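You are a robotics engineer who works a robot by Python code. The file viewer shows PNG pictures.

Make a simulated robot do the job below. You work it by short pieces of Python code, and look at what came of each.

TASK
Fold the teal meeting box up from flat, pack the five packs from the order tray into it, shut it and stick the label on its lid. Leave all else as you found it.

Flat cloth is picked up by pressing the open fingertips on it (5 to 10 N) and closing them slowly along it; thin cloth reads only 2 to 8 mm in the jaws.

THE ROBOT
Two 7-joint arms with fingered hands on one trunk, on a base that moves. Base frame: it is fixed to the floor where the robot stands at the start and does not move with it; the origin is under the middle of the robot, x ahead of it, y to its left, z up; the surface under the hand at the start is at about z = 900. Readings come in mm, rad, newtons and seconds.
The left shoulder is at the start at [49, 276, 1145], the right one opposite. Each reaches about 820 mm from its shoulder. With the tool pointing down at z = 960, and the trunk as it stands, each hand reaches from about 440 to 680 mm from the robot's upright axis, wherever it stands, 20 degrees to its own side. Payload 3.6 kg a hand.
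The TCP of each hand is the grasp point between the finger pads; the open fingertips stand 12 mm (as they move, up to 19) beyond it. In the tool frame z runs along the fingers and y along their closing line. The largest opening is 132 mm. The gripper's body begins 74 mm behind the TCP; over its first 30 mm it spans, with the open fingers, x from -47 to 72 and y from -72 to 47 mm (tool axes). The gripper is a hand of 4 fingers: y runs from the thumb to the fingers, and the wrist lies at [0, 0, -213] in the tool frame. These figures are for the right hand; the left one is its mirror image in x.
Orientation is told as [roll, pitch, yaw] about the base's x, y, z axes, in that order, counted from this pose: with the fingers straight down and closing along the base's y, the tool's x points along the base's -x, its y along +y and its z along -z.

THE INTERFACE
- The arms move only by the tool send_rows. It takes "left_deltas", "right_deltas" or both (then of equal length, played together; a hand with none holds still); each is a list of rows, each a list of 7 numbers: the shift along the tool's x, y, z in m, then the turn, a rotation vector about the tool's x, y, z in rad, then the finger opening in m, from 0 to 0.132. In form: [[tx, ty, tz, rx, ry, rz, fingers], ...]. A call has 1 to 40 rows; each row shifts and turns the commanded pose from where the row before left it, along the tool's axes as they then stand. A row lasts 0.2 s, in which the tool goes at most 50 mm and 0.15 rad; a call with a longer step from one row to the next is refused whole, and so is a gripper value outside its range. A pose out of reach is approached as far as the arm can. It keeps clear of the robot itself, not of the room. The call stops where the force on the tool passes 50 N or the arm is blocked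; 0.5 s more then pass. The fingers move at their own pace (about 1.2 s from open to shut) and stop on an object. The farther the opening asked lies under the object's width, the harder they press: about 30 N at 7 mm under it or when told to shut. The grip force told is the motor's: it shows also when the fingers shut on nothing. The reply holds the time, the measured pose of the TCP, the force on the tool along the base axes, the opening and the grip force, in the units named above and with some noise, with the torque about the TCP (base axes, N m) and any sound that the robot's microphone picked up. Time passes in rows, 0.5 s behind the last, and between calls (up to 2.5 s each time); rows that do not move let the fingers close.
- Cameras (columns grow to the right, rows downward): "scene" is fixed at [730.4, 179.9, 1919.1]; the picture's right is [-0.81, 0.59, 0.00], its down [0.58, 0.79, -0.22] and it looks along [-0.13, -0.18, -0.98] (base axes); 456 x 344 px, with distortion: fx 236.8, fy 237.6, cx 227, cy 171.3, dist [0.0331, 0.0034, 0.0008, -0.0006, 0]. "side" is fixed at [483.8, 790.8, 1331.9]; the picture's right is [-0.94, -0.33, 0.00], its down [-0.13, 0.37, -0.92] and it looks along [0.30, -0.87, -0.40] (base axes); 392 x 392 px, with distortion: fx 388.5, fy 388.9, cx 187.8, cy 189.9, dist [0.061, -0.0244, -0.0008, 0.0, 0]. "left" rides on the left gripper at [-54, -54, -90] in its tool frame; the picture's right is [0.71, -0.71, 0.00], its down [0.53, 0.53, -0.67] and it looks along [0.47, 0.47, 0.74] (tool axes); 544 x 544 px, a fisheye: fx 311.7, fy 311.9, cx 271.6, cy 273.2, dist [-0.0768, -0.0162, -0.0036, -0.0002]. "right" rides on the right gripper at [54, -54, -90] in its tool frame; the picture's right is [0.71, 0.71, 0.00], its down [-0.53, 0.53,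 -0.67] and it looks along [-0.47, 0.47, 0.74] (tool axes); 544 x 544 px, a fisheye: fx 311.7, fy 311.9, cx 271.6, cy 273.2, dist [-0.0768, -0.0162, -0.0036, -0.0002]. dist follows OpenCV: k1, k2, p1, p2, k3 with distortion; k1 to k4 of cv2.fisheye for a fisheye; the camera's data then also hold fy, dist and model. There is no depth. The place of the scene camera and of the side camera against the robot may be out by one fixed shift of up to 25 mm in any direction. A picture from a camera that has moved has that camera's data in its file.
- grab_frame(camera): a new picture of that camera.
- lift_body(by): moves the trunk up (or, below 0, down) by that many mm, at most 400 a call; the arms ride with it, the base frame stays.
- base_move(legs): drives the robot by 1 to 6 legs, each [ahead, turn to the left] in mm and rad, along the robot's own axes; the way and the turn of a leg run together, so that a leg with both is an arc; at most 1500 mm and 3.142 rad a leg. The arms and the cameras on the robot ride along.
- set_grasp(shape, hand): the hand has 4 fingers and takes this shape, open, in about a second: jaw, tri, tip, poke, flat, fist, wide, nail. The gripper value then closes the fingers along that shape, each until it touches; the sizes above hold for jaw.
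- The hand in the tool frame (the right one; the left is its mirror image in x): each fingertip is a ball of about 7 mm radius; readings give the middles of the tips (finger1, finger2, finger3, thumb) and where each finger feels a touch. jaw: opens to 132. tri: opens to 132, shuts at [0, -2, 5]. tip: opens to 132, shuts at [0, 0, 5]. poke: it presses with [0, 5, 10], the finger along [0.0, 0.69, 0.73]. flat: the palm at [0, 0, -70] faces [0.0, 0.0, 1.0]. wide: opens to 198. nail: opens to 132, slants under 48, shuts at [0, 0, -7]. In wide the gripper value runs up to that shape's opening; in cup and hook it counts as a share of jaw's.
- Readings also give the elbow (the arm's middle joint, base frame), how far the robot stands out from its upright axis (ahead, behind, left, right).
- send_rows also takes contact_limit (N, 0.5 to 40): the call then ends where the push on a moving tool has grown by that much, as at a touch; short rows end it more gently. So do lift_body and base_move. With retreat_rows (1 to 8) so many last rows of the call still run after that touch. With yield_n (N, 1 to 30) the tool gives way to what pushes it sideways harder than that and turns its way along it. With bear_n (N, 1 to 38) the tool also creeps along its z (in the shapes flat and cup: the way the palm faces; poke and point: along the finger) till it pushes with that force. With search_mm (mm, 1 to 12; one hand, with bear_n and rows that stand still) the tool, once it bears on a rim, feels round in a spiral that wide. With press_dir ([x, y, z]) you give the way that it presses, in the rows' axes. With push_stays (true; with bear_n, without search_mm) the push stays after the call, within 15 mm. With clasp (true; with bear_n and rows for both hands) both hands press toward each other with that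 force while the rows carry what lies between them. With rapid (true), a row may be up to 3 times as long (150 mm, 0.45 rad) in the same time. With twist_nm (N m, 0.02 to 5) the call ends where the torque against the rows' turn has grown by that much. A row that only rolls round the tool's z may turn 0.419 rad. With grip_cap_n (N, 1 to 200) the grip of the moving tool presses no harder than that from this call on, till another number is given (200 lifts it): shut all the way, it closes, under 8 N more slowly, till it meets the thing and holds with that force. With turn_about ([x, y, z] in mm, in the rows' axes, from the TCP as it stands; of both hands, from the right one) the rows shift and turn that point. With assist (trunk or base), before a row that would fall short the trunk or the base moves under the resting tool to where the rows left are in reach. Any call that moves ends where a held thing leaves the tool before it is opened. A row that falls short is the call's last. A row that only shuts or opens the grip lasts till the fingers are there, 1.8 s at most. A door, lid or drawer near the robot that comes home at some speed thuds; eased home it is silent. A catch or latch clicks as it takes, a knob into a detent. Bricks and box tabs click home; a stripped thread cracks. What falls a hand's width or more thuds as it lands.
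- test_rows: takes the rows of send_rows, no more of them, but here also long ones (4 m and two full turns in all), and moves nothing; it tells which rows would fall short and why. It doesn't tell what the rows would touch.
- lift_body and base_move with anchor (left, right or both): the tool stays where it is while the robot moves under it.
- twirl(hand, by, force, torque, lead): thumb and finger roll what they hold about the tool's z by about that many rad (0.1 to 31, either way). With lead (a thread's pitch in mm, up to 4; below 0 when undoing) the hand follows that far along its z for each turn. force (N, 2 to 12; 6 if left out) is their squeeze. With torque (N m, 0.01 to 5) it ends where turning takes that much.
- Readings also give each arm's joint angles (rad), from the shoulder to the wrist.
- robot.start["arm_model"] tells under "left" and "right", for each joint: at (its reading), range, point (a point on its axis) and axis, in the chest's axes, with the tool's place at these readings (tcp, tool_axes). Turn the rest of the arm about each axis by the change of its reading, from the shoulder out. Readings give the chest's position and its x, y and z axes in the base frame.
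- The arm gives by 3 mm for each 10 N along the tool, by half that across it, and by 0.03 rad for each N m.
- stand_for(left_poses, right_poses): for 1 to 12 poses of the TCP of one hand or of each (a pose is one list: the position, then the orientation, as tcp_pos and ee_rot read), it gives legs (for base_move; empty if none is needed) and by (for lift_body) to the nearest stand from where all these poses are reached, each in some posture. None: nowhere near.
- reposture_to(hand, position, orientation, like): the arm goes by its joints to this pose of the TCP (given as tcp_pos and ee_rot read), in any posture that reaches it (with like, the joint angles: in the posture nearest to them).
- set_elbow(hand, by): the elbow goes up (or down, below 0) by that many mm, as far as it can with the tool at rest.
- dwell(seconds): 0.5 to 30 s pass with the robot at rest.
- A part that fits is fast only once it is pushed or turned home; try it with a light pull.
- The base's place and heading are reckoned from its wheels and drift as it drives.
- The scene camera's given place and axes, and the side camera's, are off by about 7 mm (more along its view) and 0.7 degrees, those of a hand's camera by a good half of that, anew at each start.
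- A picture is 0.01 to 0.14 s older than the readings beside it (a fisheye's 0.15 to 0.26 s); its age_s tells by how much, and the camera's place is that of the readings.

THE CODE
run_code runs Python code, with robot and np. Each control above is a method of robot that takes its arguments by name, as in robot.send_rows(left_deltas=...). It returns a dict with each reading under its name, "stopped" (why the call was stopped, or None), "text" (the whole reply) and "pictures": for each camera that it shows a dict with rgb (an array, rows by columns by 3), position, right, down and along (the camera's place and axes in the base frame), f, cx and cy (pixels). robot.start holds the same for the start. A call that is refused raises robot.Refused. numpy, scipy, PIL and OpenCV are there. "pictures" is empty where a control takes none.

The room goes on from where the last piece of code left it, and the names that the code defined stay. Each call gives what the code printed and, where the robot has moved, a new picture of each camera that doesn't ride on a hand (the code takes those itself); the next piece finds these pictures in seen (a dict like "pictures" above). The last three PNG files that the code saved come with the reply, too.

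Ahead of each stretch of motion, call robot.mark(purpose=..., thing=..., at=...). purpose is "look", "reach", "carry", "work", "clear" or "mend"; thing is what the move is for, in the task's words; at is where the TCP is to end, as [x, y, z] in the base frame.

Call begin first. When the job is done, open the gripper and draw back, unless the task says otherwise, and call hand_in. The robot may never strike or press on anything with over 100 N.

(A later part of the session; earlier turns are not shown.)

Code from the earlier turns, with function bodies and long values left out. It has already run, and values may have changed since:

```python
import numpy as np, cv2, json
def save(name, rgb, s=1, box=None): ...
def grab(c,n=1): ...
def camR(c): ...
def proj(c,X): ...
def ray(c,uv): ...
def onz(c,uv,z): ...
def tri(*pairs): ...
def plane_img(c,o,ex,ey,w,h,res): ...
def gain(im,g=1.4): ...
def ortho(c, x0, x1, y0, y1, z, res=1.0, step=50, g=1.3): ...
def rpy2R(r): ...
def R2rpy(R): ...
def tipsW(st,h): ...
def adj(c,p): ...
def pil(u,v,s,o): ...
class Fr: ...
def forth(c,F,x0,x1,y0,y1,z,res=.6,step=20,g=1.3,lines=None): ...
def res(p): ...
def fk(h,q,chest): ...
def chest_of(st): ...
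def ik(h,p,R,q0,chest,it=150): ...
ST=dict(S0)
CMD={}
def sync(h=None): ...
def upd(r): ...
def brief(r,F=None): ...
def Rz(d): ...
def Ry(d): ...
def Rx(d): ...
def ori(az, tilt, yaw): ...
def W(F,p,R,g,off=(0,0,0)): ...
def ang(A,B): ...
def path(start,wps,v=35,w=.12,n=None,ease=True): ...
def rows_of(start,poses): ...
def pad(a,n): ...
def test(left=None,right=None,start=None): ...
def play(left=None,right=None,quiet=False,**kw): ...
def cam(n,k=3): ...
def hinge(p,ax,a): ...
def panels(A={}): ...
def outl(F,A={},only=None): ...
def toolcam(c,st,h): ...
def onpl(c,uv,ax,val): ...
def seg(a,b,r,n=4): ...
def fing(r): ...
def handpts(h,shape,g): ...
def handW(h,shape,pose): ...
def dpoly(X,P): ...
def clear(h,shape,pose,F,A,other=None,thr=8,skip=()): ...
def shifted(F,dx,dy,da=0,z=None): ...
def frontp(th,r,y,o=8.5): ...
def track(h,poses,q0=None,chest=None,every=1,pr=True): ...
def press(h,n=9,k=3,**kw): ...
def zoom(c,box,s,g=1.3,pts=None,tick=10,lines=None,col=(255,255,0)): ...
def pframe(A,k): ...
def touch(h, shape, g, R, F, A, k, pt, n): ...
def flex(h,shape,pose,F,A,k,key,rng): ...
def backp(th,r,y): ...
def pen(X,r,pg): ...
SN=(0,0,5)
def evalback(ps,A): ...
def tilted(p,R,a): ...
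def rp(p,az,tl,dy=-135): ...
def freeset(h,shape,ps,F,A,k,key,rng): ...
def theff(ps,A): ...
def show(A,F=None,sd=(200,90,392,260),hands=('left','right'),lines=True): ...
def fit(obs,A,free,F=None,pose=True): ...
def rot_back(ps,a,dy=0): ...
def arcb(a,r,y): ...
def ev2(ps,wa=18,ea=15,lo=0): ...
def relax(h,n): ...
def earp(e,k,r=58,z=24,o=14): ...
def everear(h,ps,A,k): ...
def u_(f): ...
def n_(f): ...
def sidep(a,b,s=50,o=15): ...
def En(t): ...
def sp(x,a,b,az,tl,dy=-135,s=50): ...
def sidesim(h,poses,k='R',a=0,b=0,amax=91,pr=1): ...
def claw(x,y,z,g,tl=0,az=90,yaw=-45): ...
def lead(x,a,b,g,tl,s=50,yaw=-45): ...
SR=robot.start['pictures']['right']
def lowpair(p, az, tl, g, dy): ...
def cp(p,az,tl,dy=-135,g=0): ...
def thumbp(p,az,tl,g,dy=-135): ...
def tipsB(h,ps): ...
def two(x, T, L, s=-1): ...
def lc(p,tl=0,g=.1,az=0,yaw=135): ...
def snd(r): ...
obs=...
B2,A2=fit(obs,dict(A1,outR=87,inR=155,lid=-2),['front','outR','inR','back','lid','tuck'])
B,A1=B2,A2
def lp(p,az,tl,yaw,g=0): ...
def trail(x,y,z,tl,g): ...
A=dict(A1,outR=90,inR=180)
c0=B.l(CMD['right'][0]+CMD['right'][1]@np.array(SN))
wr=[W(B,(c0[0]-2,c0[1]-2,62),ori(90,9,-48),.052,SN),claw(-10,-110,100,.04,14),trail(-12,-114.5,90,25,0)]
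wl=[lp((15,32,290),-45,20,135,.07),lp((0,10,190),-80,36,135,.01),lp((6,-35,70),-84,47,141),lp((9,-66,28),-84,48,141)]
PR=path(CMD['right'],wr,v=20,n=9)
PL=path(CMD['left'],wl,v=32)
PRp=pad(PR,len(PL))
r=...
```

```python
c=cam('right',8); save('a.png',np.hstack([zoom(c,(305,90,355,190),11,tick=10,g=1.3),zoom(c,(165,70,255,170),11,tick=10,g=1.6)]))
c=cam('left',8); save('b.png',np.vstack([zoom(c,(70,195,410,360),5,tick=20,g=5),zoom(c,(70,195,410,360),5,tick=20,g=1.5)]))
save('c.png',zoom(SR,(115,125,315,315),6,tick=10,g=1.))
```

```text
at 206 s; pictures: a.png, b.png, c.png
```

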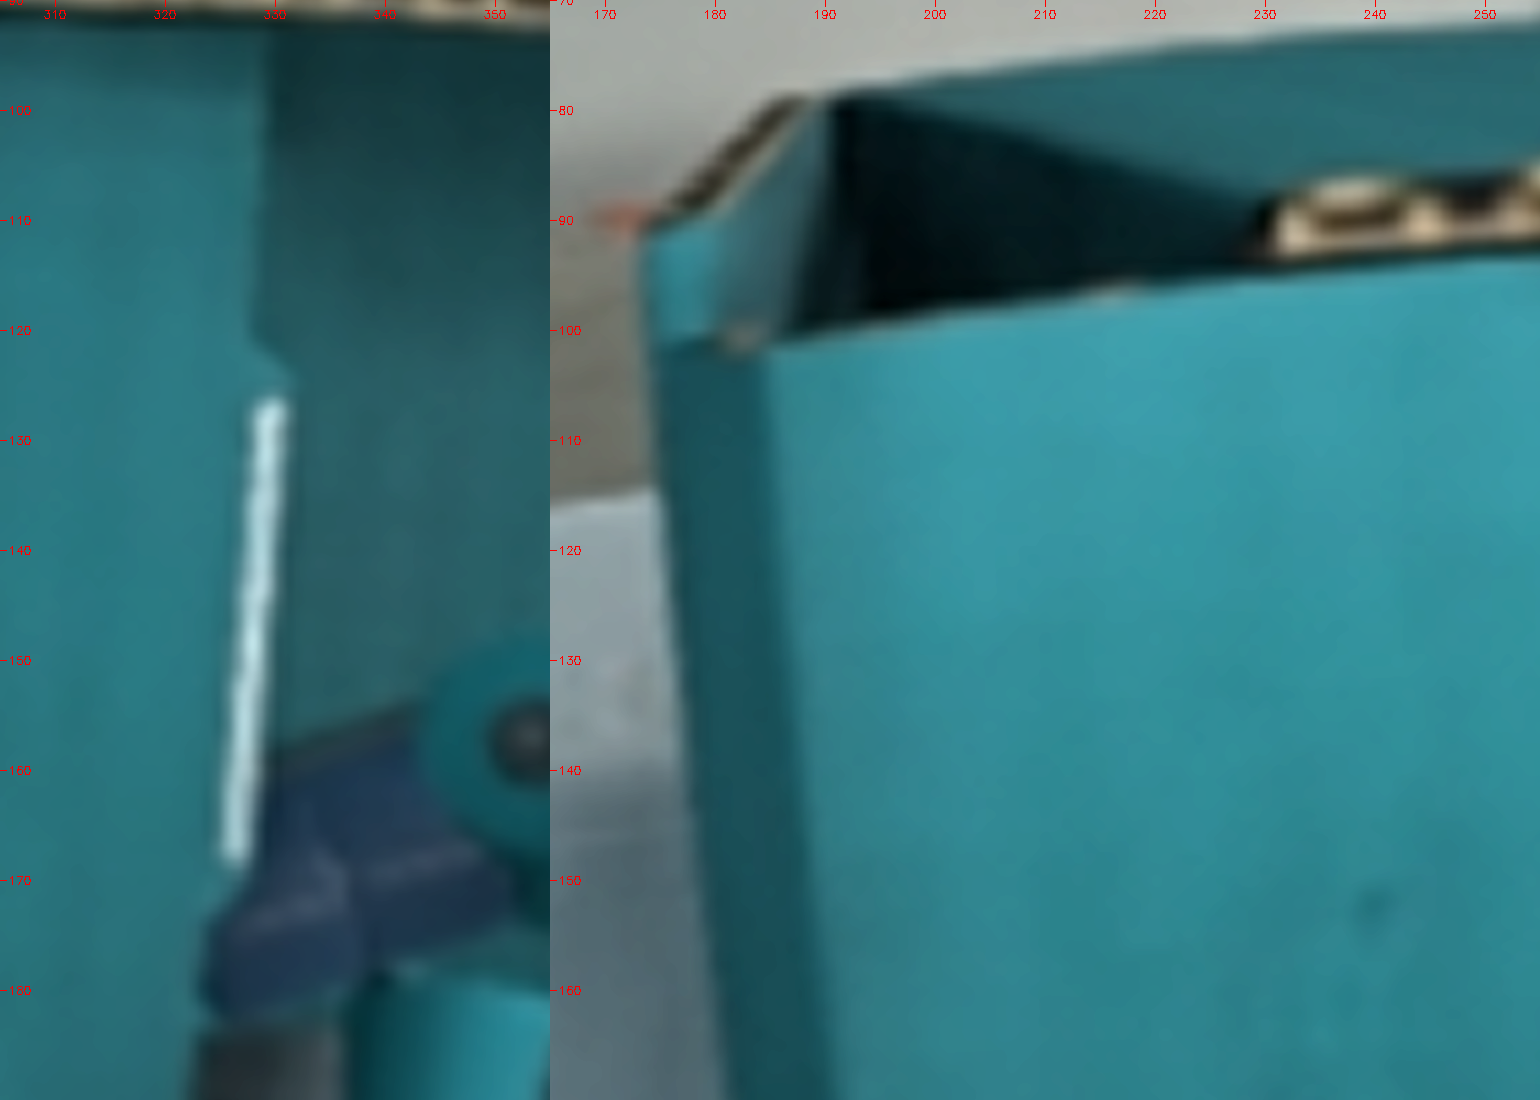

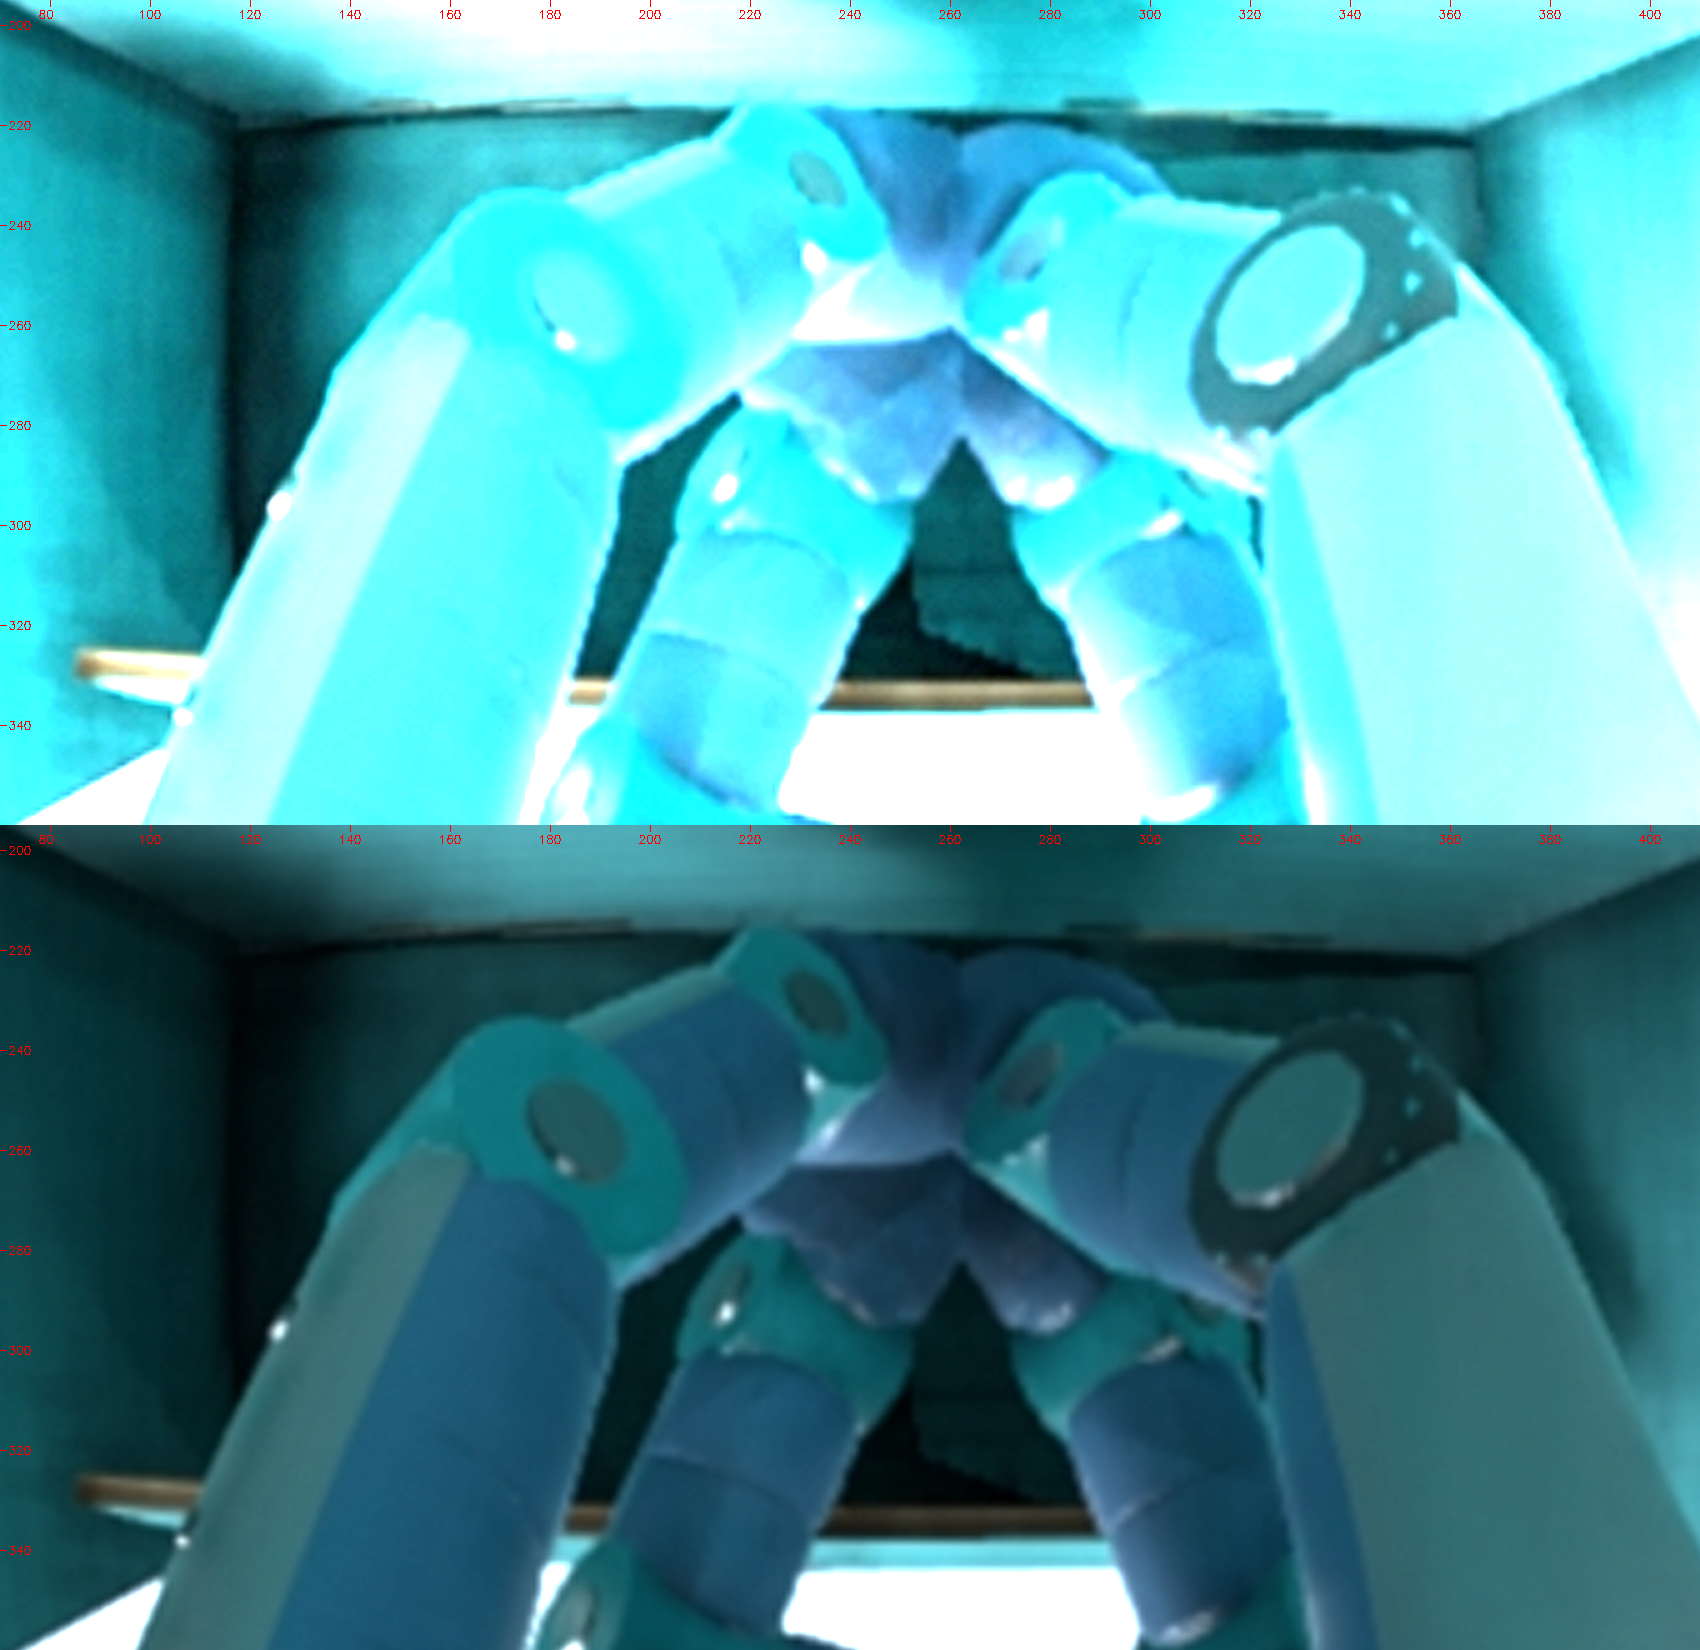

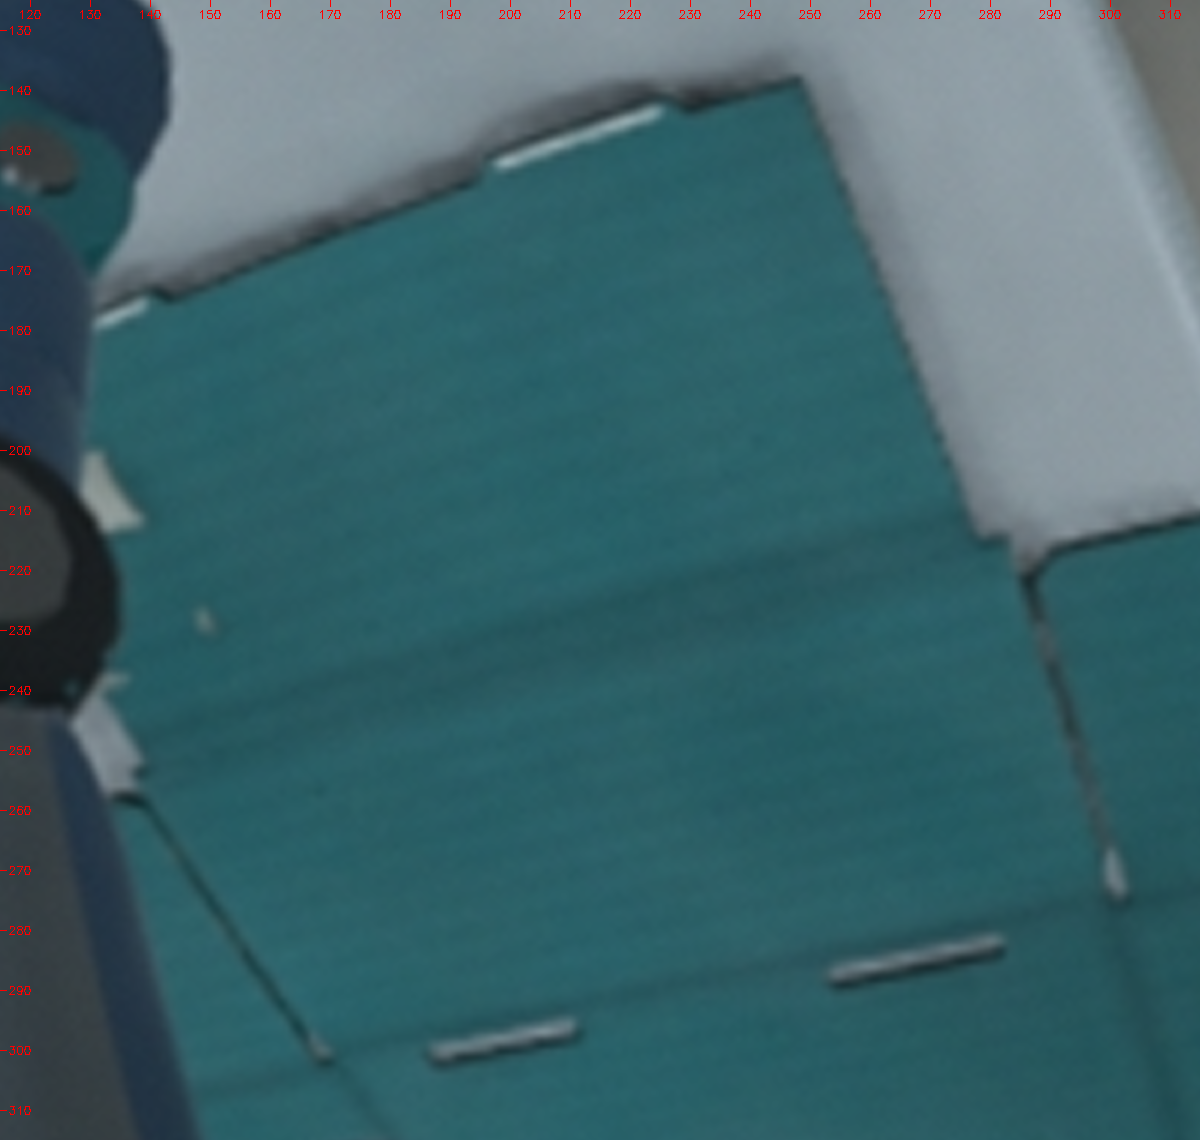

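```python
p=lambda u,v:onz(SR,(u,v),902)[0]
a,b=p(170,301),p(301,275); ex=(a-b)/np.linalg.norm(a-b); ey=np.cross([0,0,1],ex); o=(a+b)/2
print(np.linalg.norm(a-b))
F0=Fr(o,np.arctan2(ex[1],ex[0])) if False else None
res=.2
xs=np.arange(-90,90,res); ys=np.arange(20,-165,-res)
G=o+xs[:,None,None]*ex+ys[None,:,None]*ey
uv=proj(SR,G.reshape(-1,3)).reshape(len(xs),len(ys),2).astype(np.float32)
im=cv2.remap(SR['rgb'],uv[...,0],uv[...,1],cv2.INTER_CUBIC)
im2=gain(im,1.8).copy()
for y in range(20,-165,-10): cv2.line(im2,(int((20-y)/res),0),(int((20-y)/res),8),(255,0,0),1); cv2.putText(im2,str(y),(int((20-y)/res)-12,22),0,.4,(255,0,0),1)
save('a.png',im2)
import matplotlib; matplotlib.use('Agg'); import matplotlib.pyplot as plt
fig,ax=plt.subplots(3,1,figsize=(14,9))
for x0,x1 in((-50,-28),(-15,10)):
    m=(xs>x0)&(xs<x1); g=im[m].astype(float).mean(0)
    for k,(y0,y1) in enumerate(((15,-10),(-60,-90),(-140,-162))):
        n=(ys<y0)&(ys>y1); ax[k].plot(ys[n],g[n,1],label='G%d'%x0)
        if k!=1: ax[k].plot(ys[n],g[n,0],'--',label='R%d'%x0)
for a_ in ax: a_.grid(); a_.legend(); a_.minorticks_on()
plt.tight_layout(); plt.savefig('b.png')
```

```text
151.9840396151865
Traceback (most recent call last):
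  File "code101", line 13, in <module>
    import matplotlib; matplotlib.use('Agg'); import matplotlib.pyplot as plt
    ^^^^^^^^^^^^^^^^^
ModuleNotFoundError: No module named 'matplotlib'
at 206 s; pictures: a.png
```

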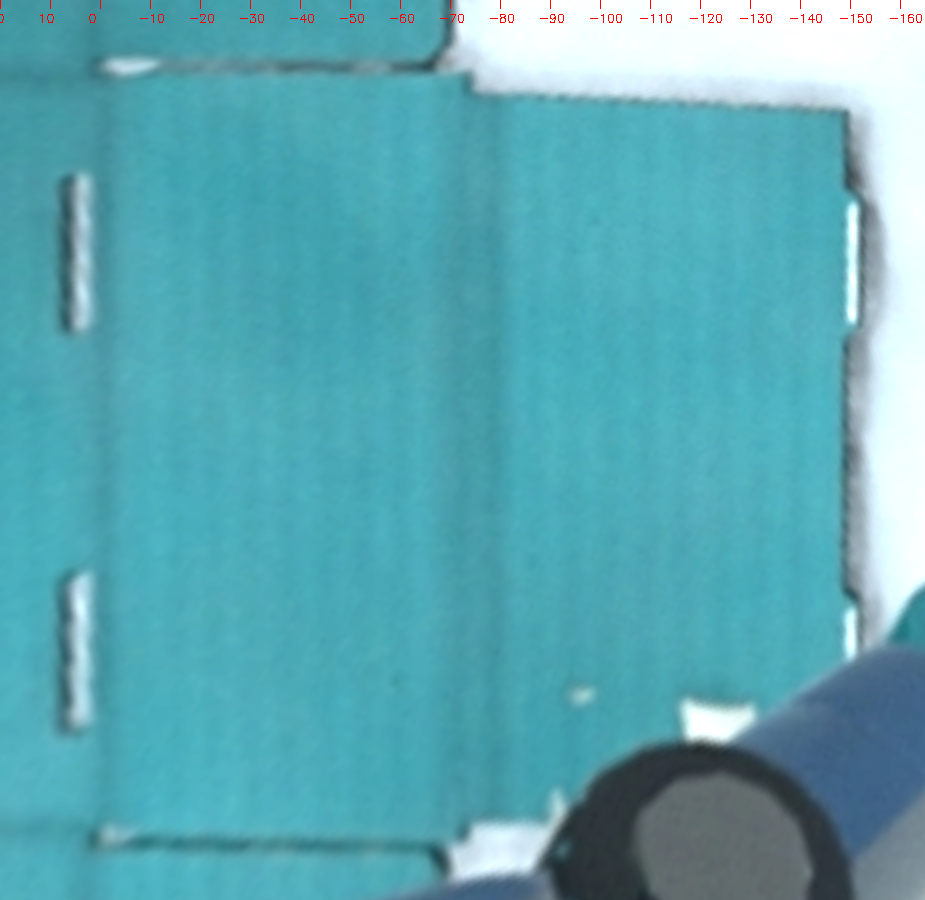

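```python
def two(x,T,L,s=-1,yaw=45):
    T=np.array(T,float); L=np.array(L,float); d=L-T; sp_=np.linalg.norm(d); g=(sp_/np.sqrt(2)-7)/500; tl=np.degrees(np.arctan2(d[1],d[0])); m=(T+L)/2
    return W(B,(x,m[0],m[1]),ori(90,tl,yaw),g,SN) if s<0 else W(B,(x,-m[0],m[1]),ori(-90,tl,-180-yaw),g,SN)
A1.update(outR=73,inR=115,back=87)
wr=[claw(-22,-122,100,.005,30,yaw=0),two(-20,(-150,82),(-108,108)),two(-17,(-155,57),(-88,94))]
wl=[lp((9,-30,27),-84,44,139),lp((9,-8,15),-86,35,137)]
PR=path(CMD['right'],wr,v=20,w=.14); PL=path(CMD['left'],wl,v=14)
wz=[two(-15,(-140,54),(-74,80)),two(-13,(-127.5,50),(-63,63)),two(-10,(-127,42),(-83,42))]; wp=claw(-8,-114.5,33,.012,0,yaw=45)
Pz=path(wr[-1],wz+[wp],v=9)
for i,(a,b) in enumerate(zip(pad(PL,len(PR)+len(Pz)),PR+Pz)):
    c_=clear('left','jaw',a,B,A1,other=('right','jaw',b),thr=3); c2=clear('right','jaw',b,B,A1,thr=4,skip=() if i<len(PR) else('inR','outR','efR','ebR'))
    if c_ or c2: print(i,c_,c2)
r=test(left=PL,right=PR+Pz)
if 'every row' in r['text']:
    robot.mark(purpose='mend',thing='right wall of the meeting box',at=[float(x) for x in wr[-1][0]])
    r=play(left=PL,right=PR); snd(r)
    r=press('left',15)
    show(A1,B,sd=(200,50,392,260))
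```

```text
TEST 24 every row is in reach
left fingertips at the last pose, as now bent (base frame): [[442.0, -201.0, 914.0], [440.0, -207.0, 918.0], [447.0, -208.0, 918.0], [449.0, -203.0, 914.0]]
right fingertips at the last pose, as now bent (base frame): [[391.0, -305.0, 935.0], [393.0, -298.0, 936.0], [400.0, -300.0, 936.0], [398.0, -307.0, 936.0]]
t 209.4 stopped: None
left pos [488.2 -14.3 921.5] err [0.1 1.1 0.4] rerr [ 0.004  0.006 -0.003] F [-0.3  0.3  0.1] w 0.4 30.0 q [ 1.03  0.48 -1.22  1.68 -1.98  0.94  2.24] elb [ 378.  377. 1118.]
right pos [ 473.2 -137.3  982.8] err [-0.5 -1.2  0.9] rerr [-0.002  0.     0.001] F [-1.2  0.6  0.7] w 89.2 0.1 q [ 1.7   1.07 -2.03  1.95 -0.96  0.55  1.39] elb [ 354. -428. 1345.]
  > left joints allow a turn about the tool's z of: [6.283, -1.222]
  > right joints allow a turn about the tool's z of: [2.443, -4.538]
t 210.1 stopped: None
left pos [489.1 -13.3 915.5] err [ 1.   2.1 -5.6] rerr [-0.004 -0.001 -0.004] F [-1.3  5.  16.6] w 0.4 29.9 q [ 1.02  0.48 -1.22  1.67 -1.98  0.92  2.23] elb [ 376.  379. 1112.]
right pos [ 473.3 -136.5  983.1] err [-0.5 -0.5  1.2] rerr [-0.003 -0.    -0.001] F [-0.  -0.7 -0.7] w 91.4 0.0 q [ 1.7   1.07 -2.03  1.95 -0.96  0.55  1.39] elb [ 354. -428. 1345.]
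  > left_mean force: [0.85, 1.82, 7.34]
  > left_still pressing with: 15
  > right_mean force: [0.06, 0.29, -0.03]
  > left joints allow a turn about the tool's z of: [6.283, -1.222]
at 210 s; pictures: scene, side, a.png, b.png, c.png
```

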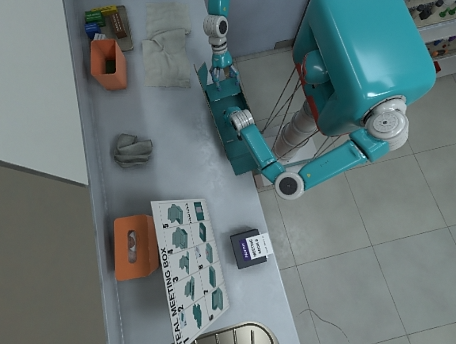

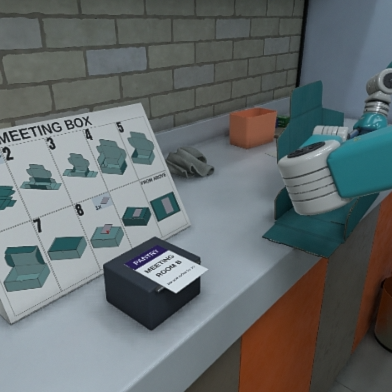

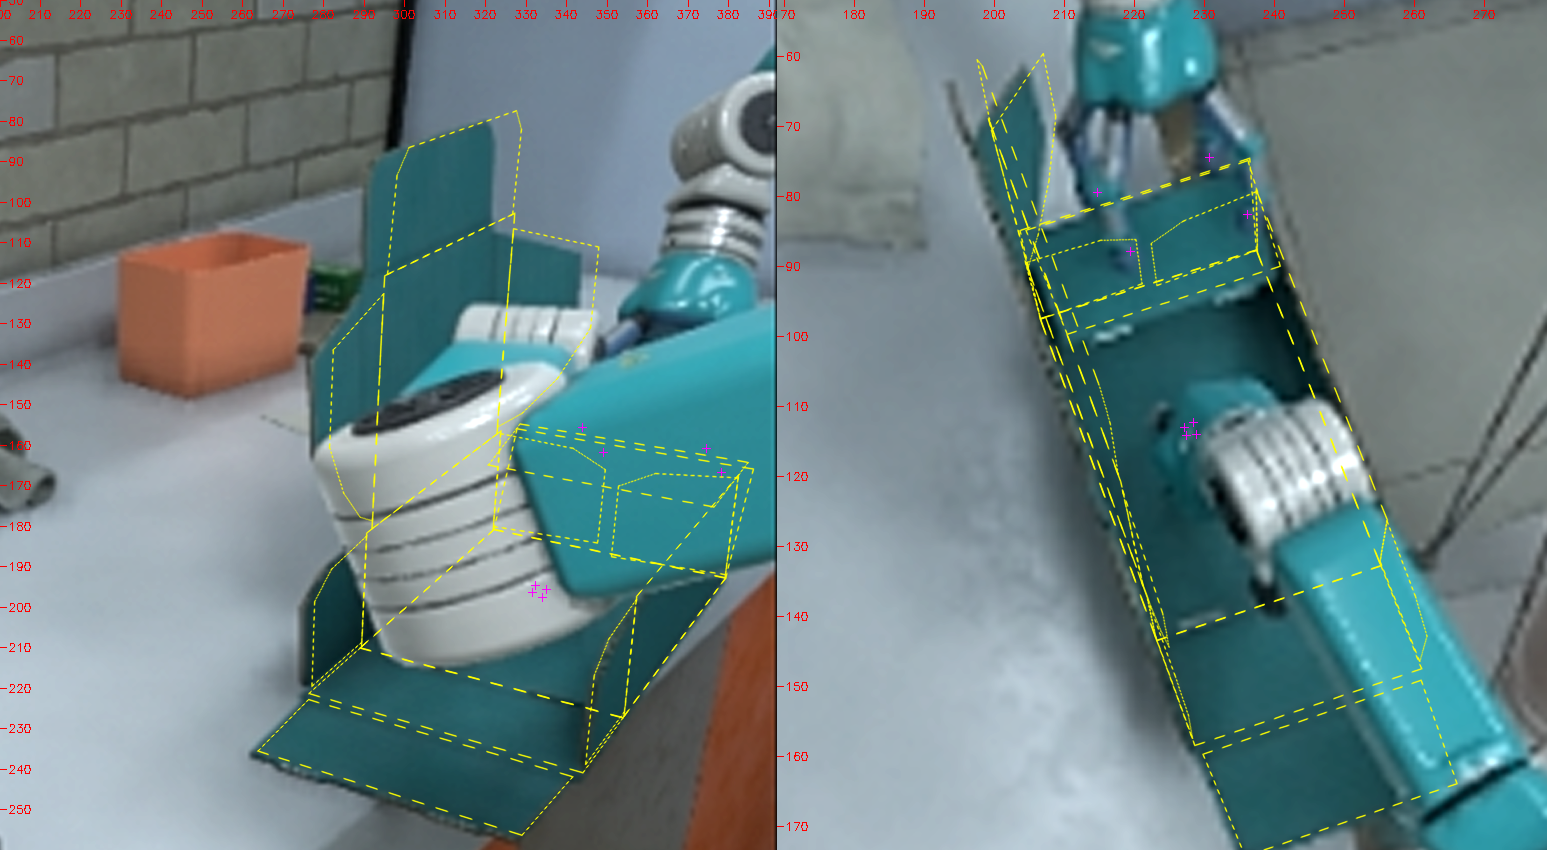

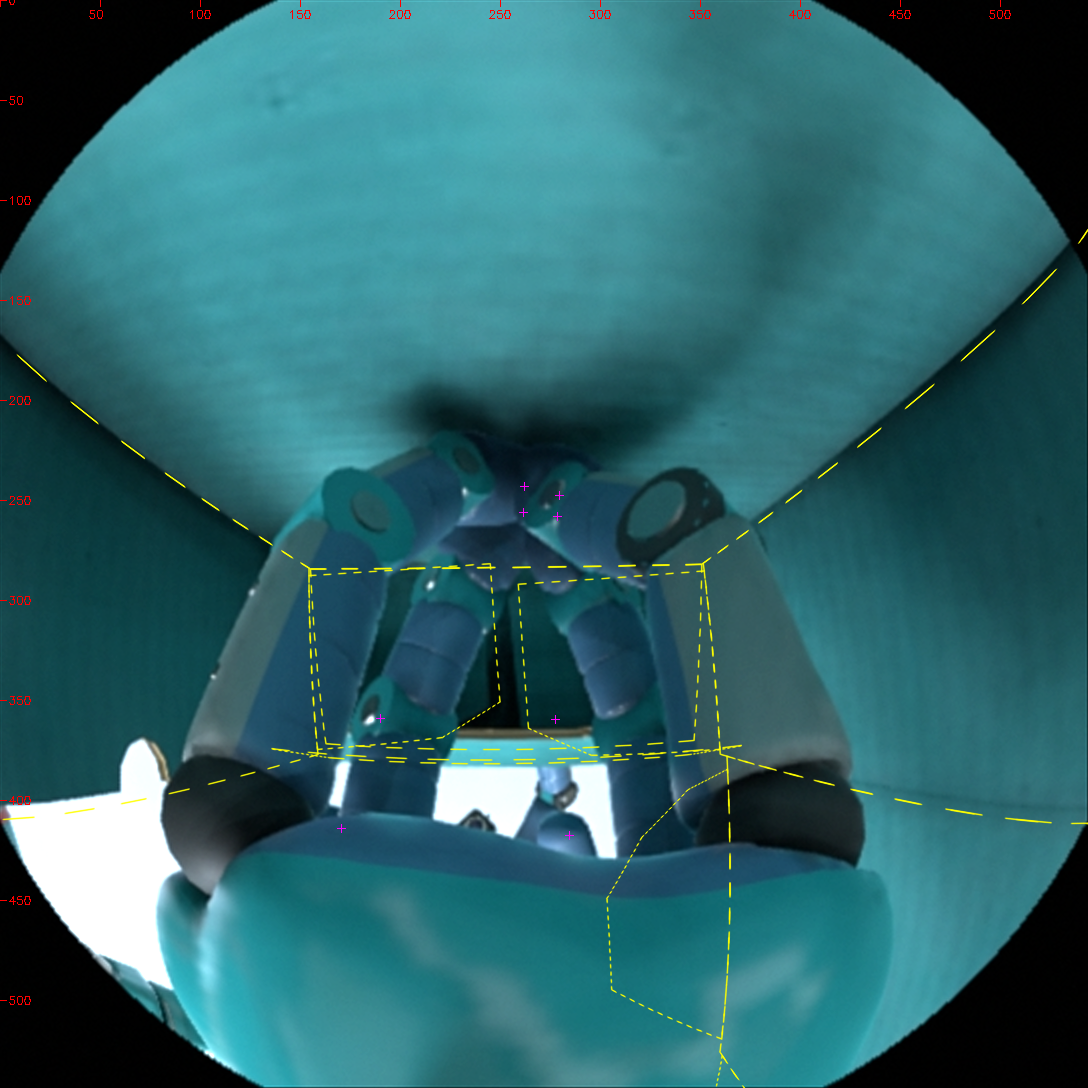

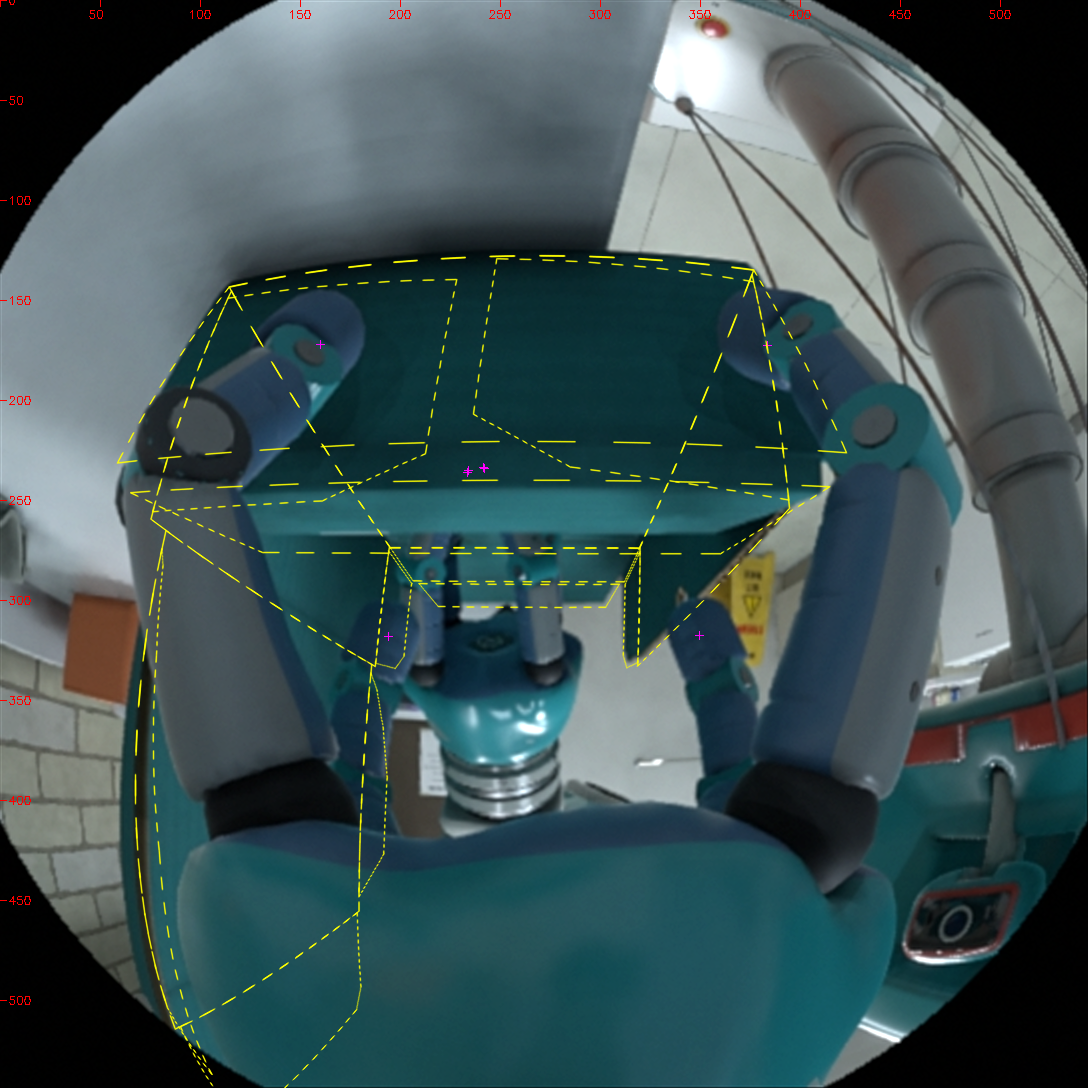

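```python
robot.mark(purpose='work',thing='right inner panel of the meeting box',at=[float(x) for x in wz[-1][0]])
r=play(right=path(wr[-1],wz,v=8,w=.1),contact_limit=20); snd(r)
print(B.l(tipsW(ST,'right')).round().tolist())
A1.update(outR=89,inR=150)
show(A1,B,sd=(200,50,392,260))
```

```text
t 212.8 stopped: None
left pos [489.3 -13.3 915.5] err [ 0.2 -0.   0. ] rerr [ 0.004 -0.002  0.003] F [ 0.1  5.4 15.5] w 0.4 29.8 q [ 1.02  0.48 -1.22  1.67 -1.98  0.93  2.23] elb [ 376.  379. 1112.]
right pos [ 476.6 -121.3  951.5] err [-2.3 -4.7  2.5] rerr [-0.006 -0.003 -0.003] F [-1.5 -7.9  4.8] w 36.4 5.4 q [ 1.98  0.59 -2.29  1.86 -1.19  0.63  1.95] elb [ 394. -282. 1392.]
  > left_still pressing with: 15
  > right_touch: [[16.1, 2.1, 1.4], [1.0, 3.9, -0.5], [-4.1, -2.0, 1.4], [-2.1, -17.7, 1.4]]
  > right joints allow a turn about the tool's z of: [1.396, -5.061]
[[-28.0, -125.0, 47.0], [-19.0, -103.0, 50.0], [-7.0, -104.0, 50.0], [2.0, -124.0, 48.0]]
at 214 s; pictures: scene, side, a.png, b.png, c.png
```

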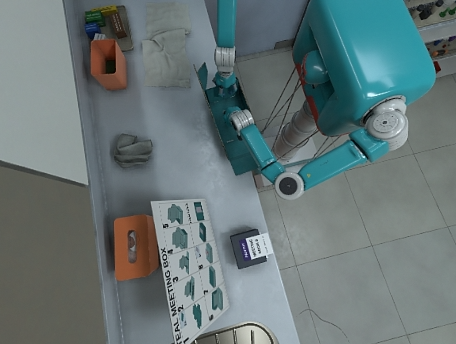

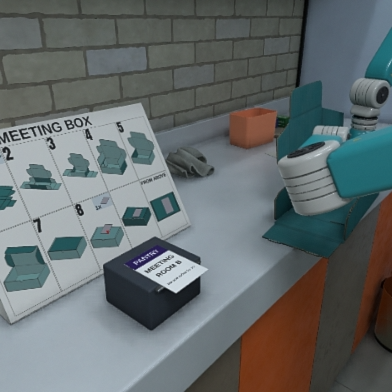

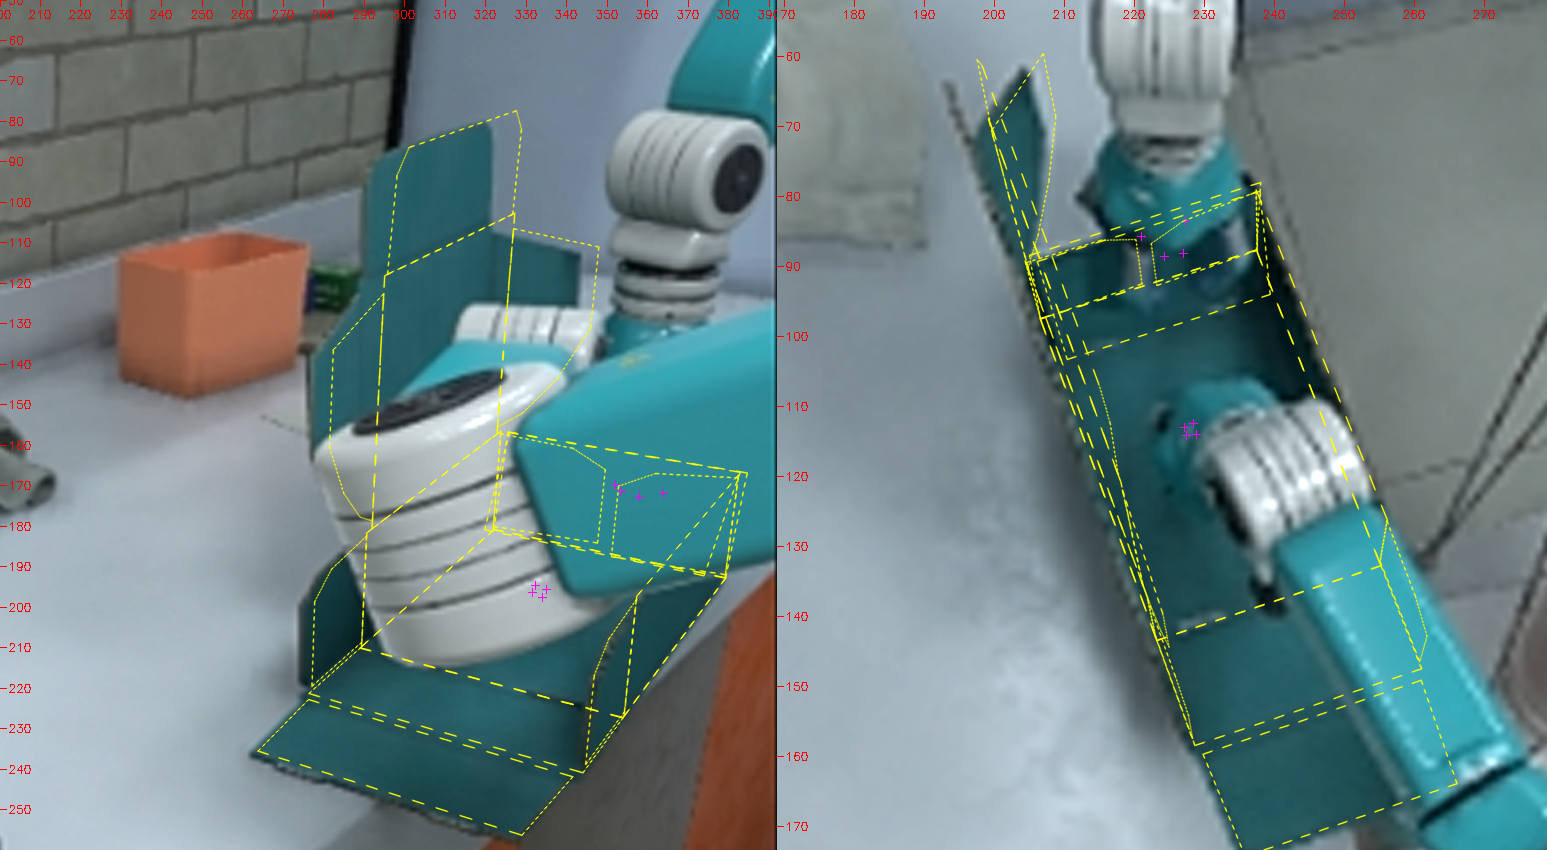

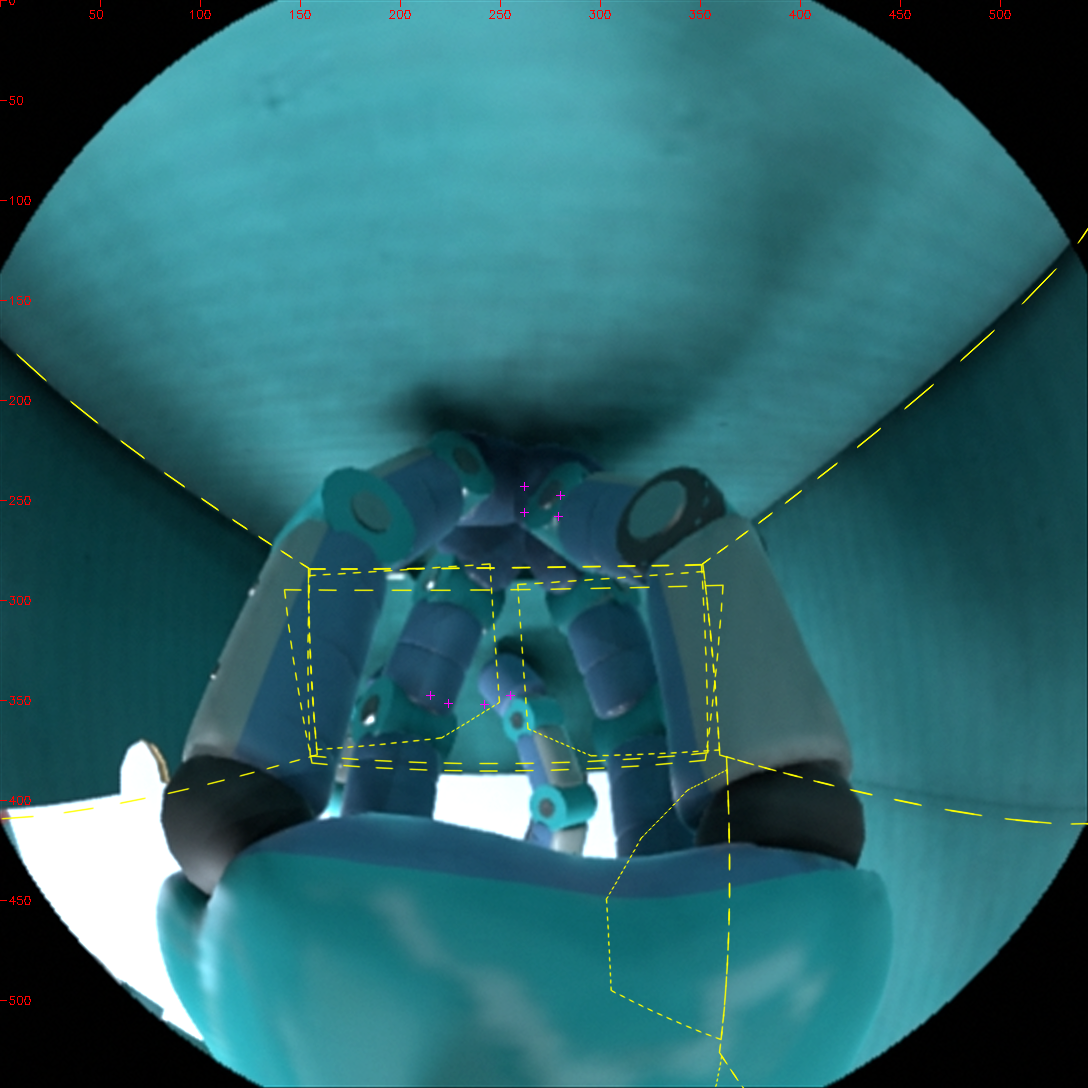

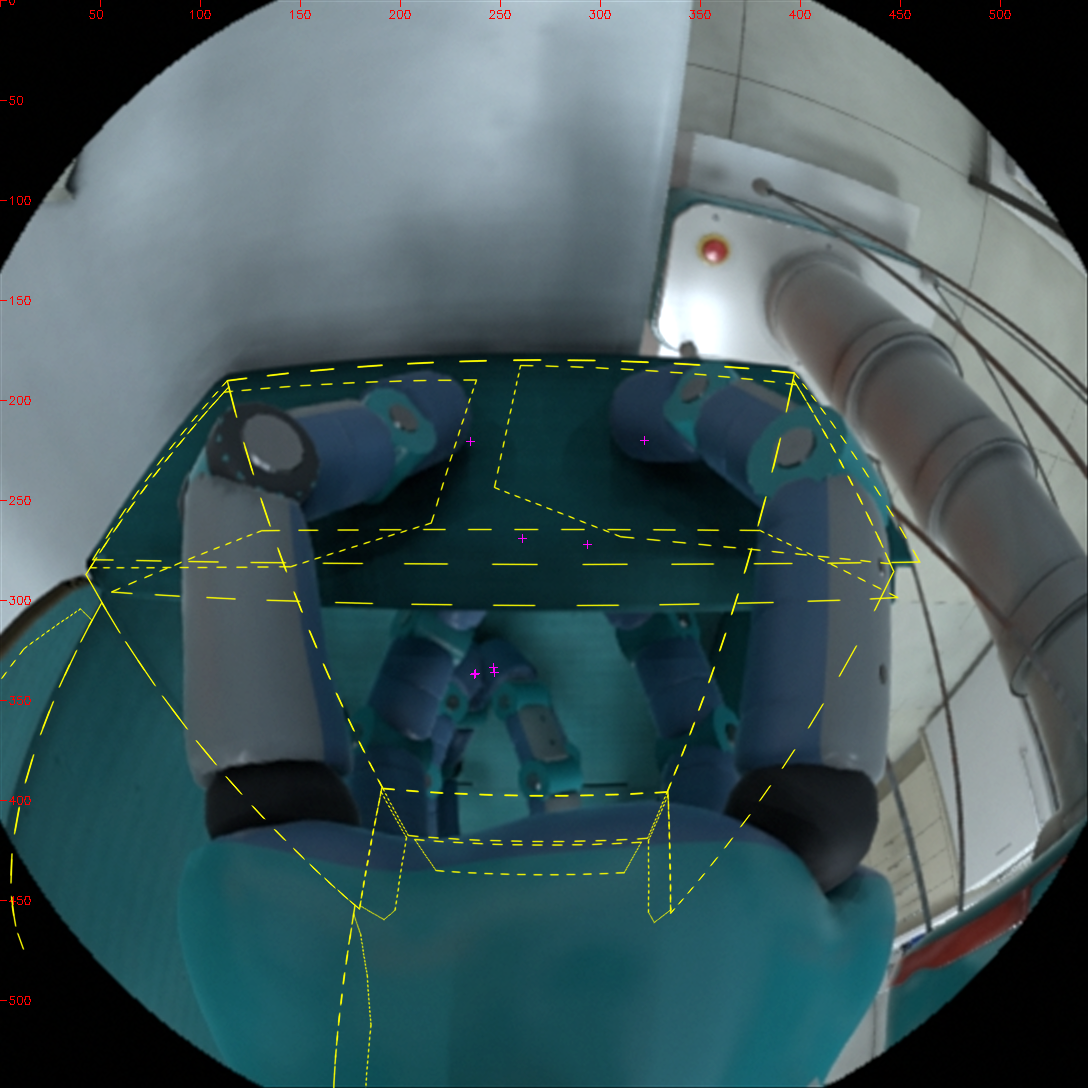

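```python
c=cam('left',10)
ln=[B.w(np.array([[-70,-110,z],[70,-110,z]])) for z in(0,5,70,75)]
save('a.png',np.vstack([zoom(c,(170,270,240,305),20,tick=5,g=1.4),zoom(c,(170,270,240,305),20,tick=5,g=1.4,lines=ln)]))
save('b.png',zoom(c,(140,270,380,400),6,tick=20,g=1.4,lines=ln))
c=cam('right',6); save('c.png',np.hstack([zoom(c,(20,240,110,330),8,tick=10,g=2.5),zoom(c,(400,240,490,330),8,tick=10,g=2.5)]))
```

```text
at 214 s; pictures: a.png, b.png, c.png
```

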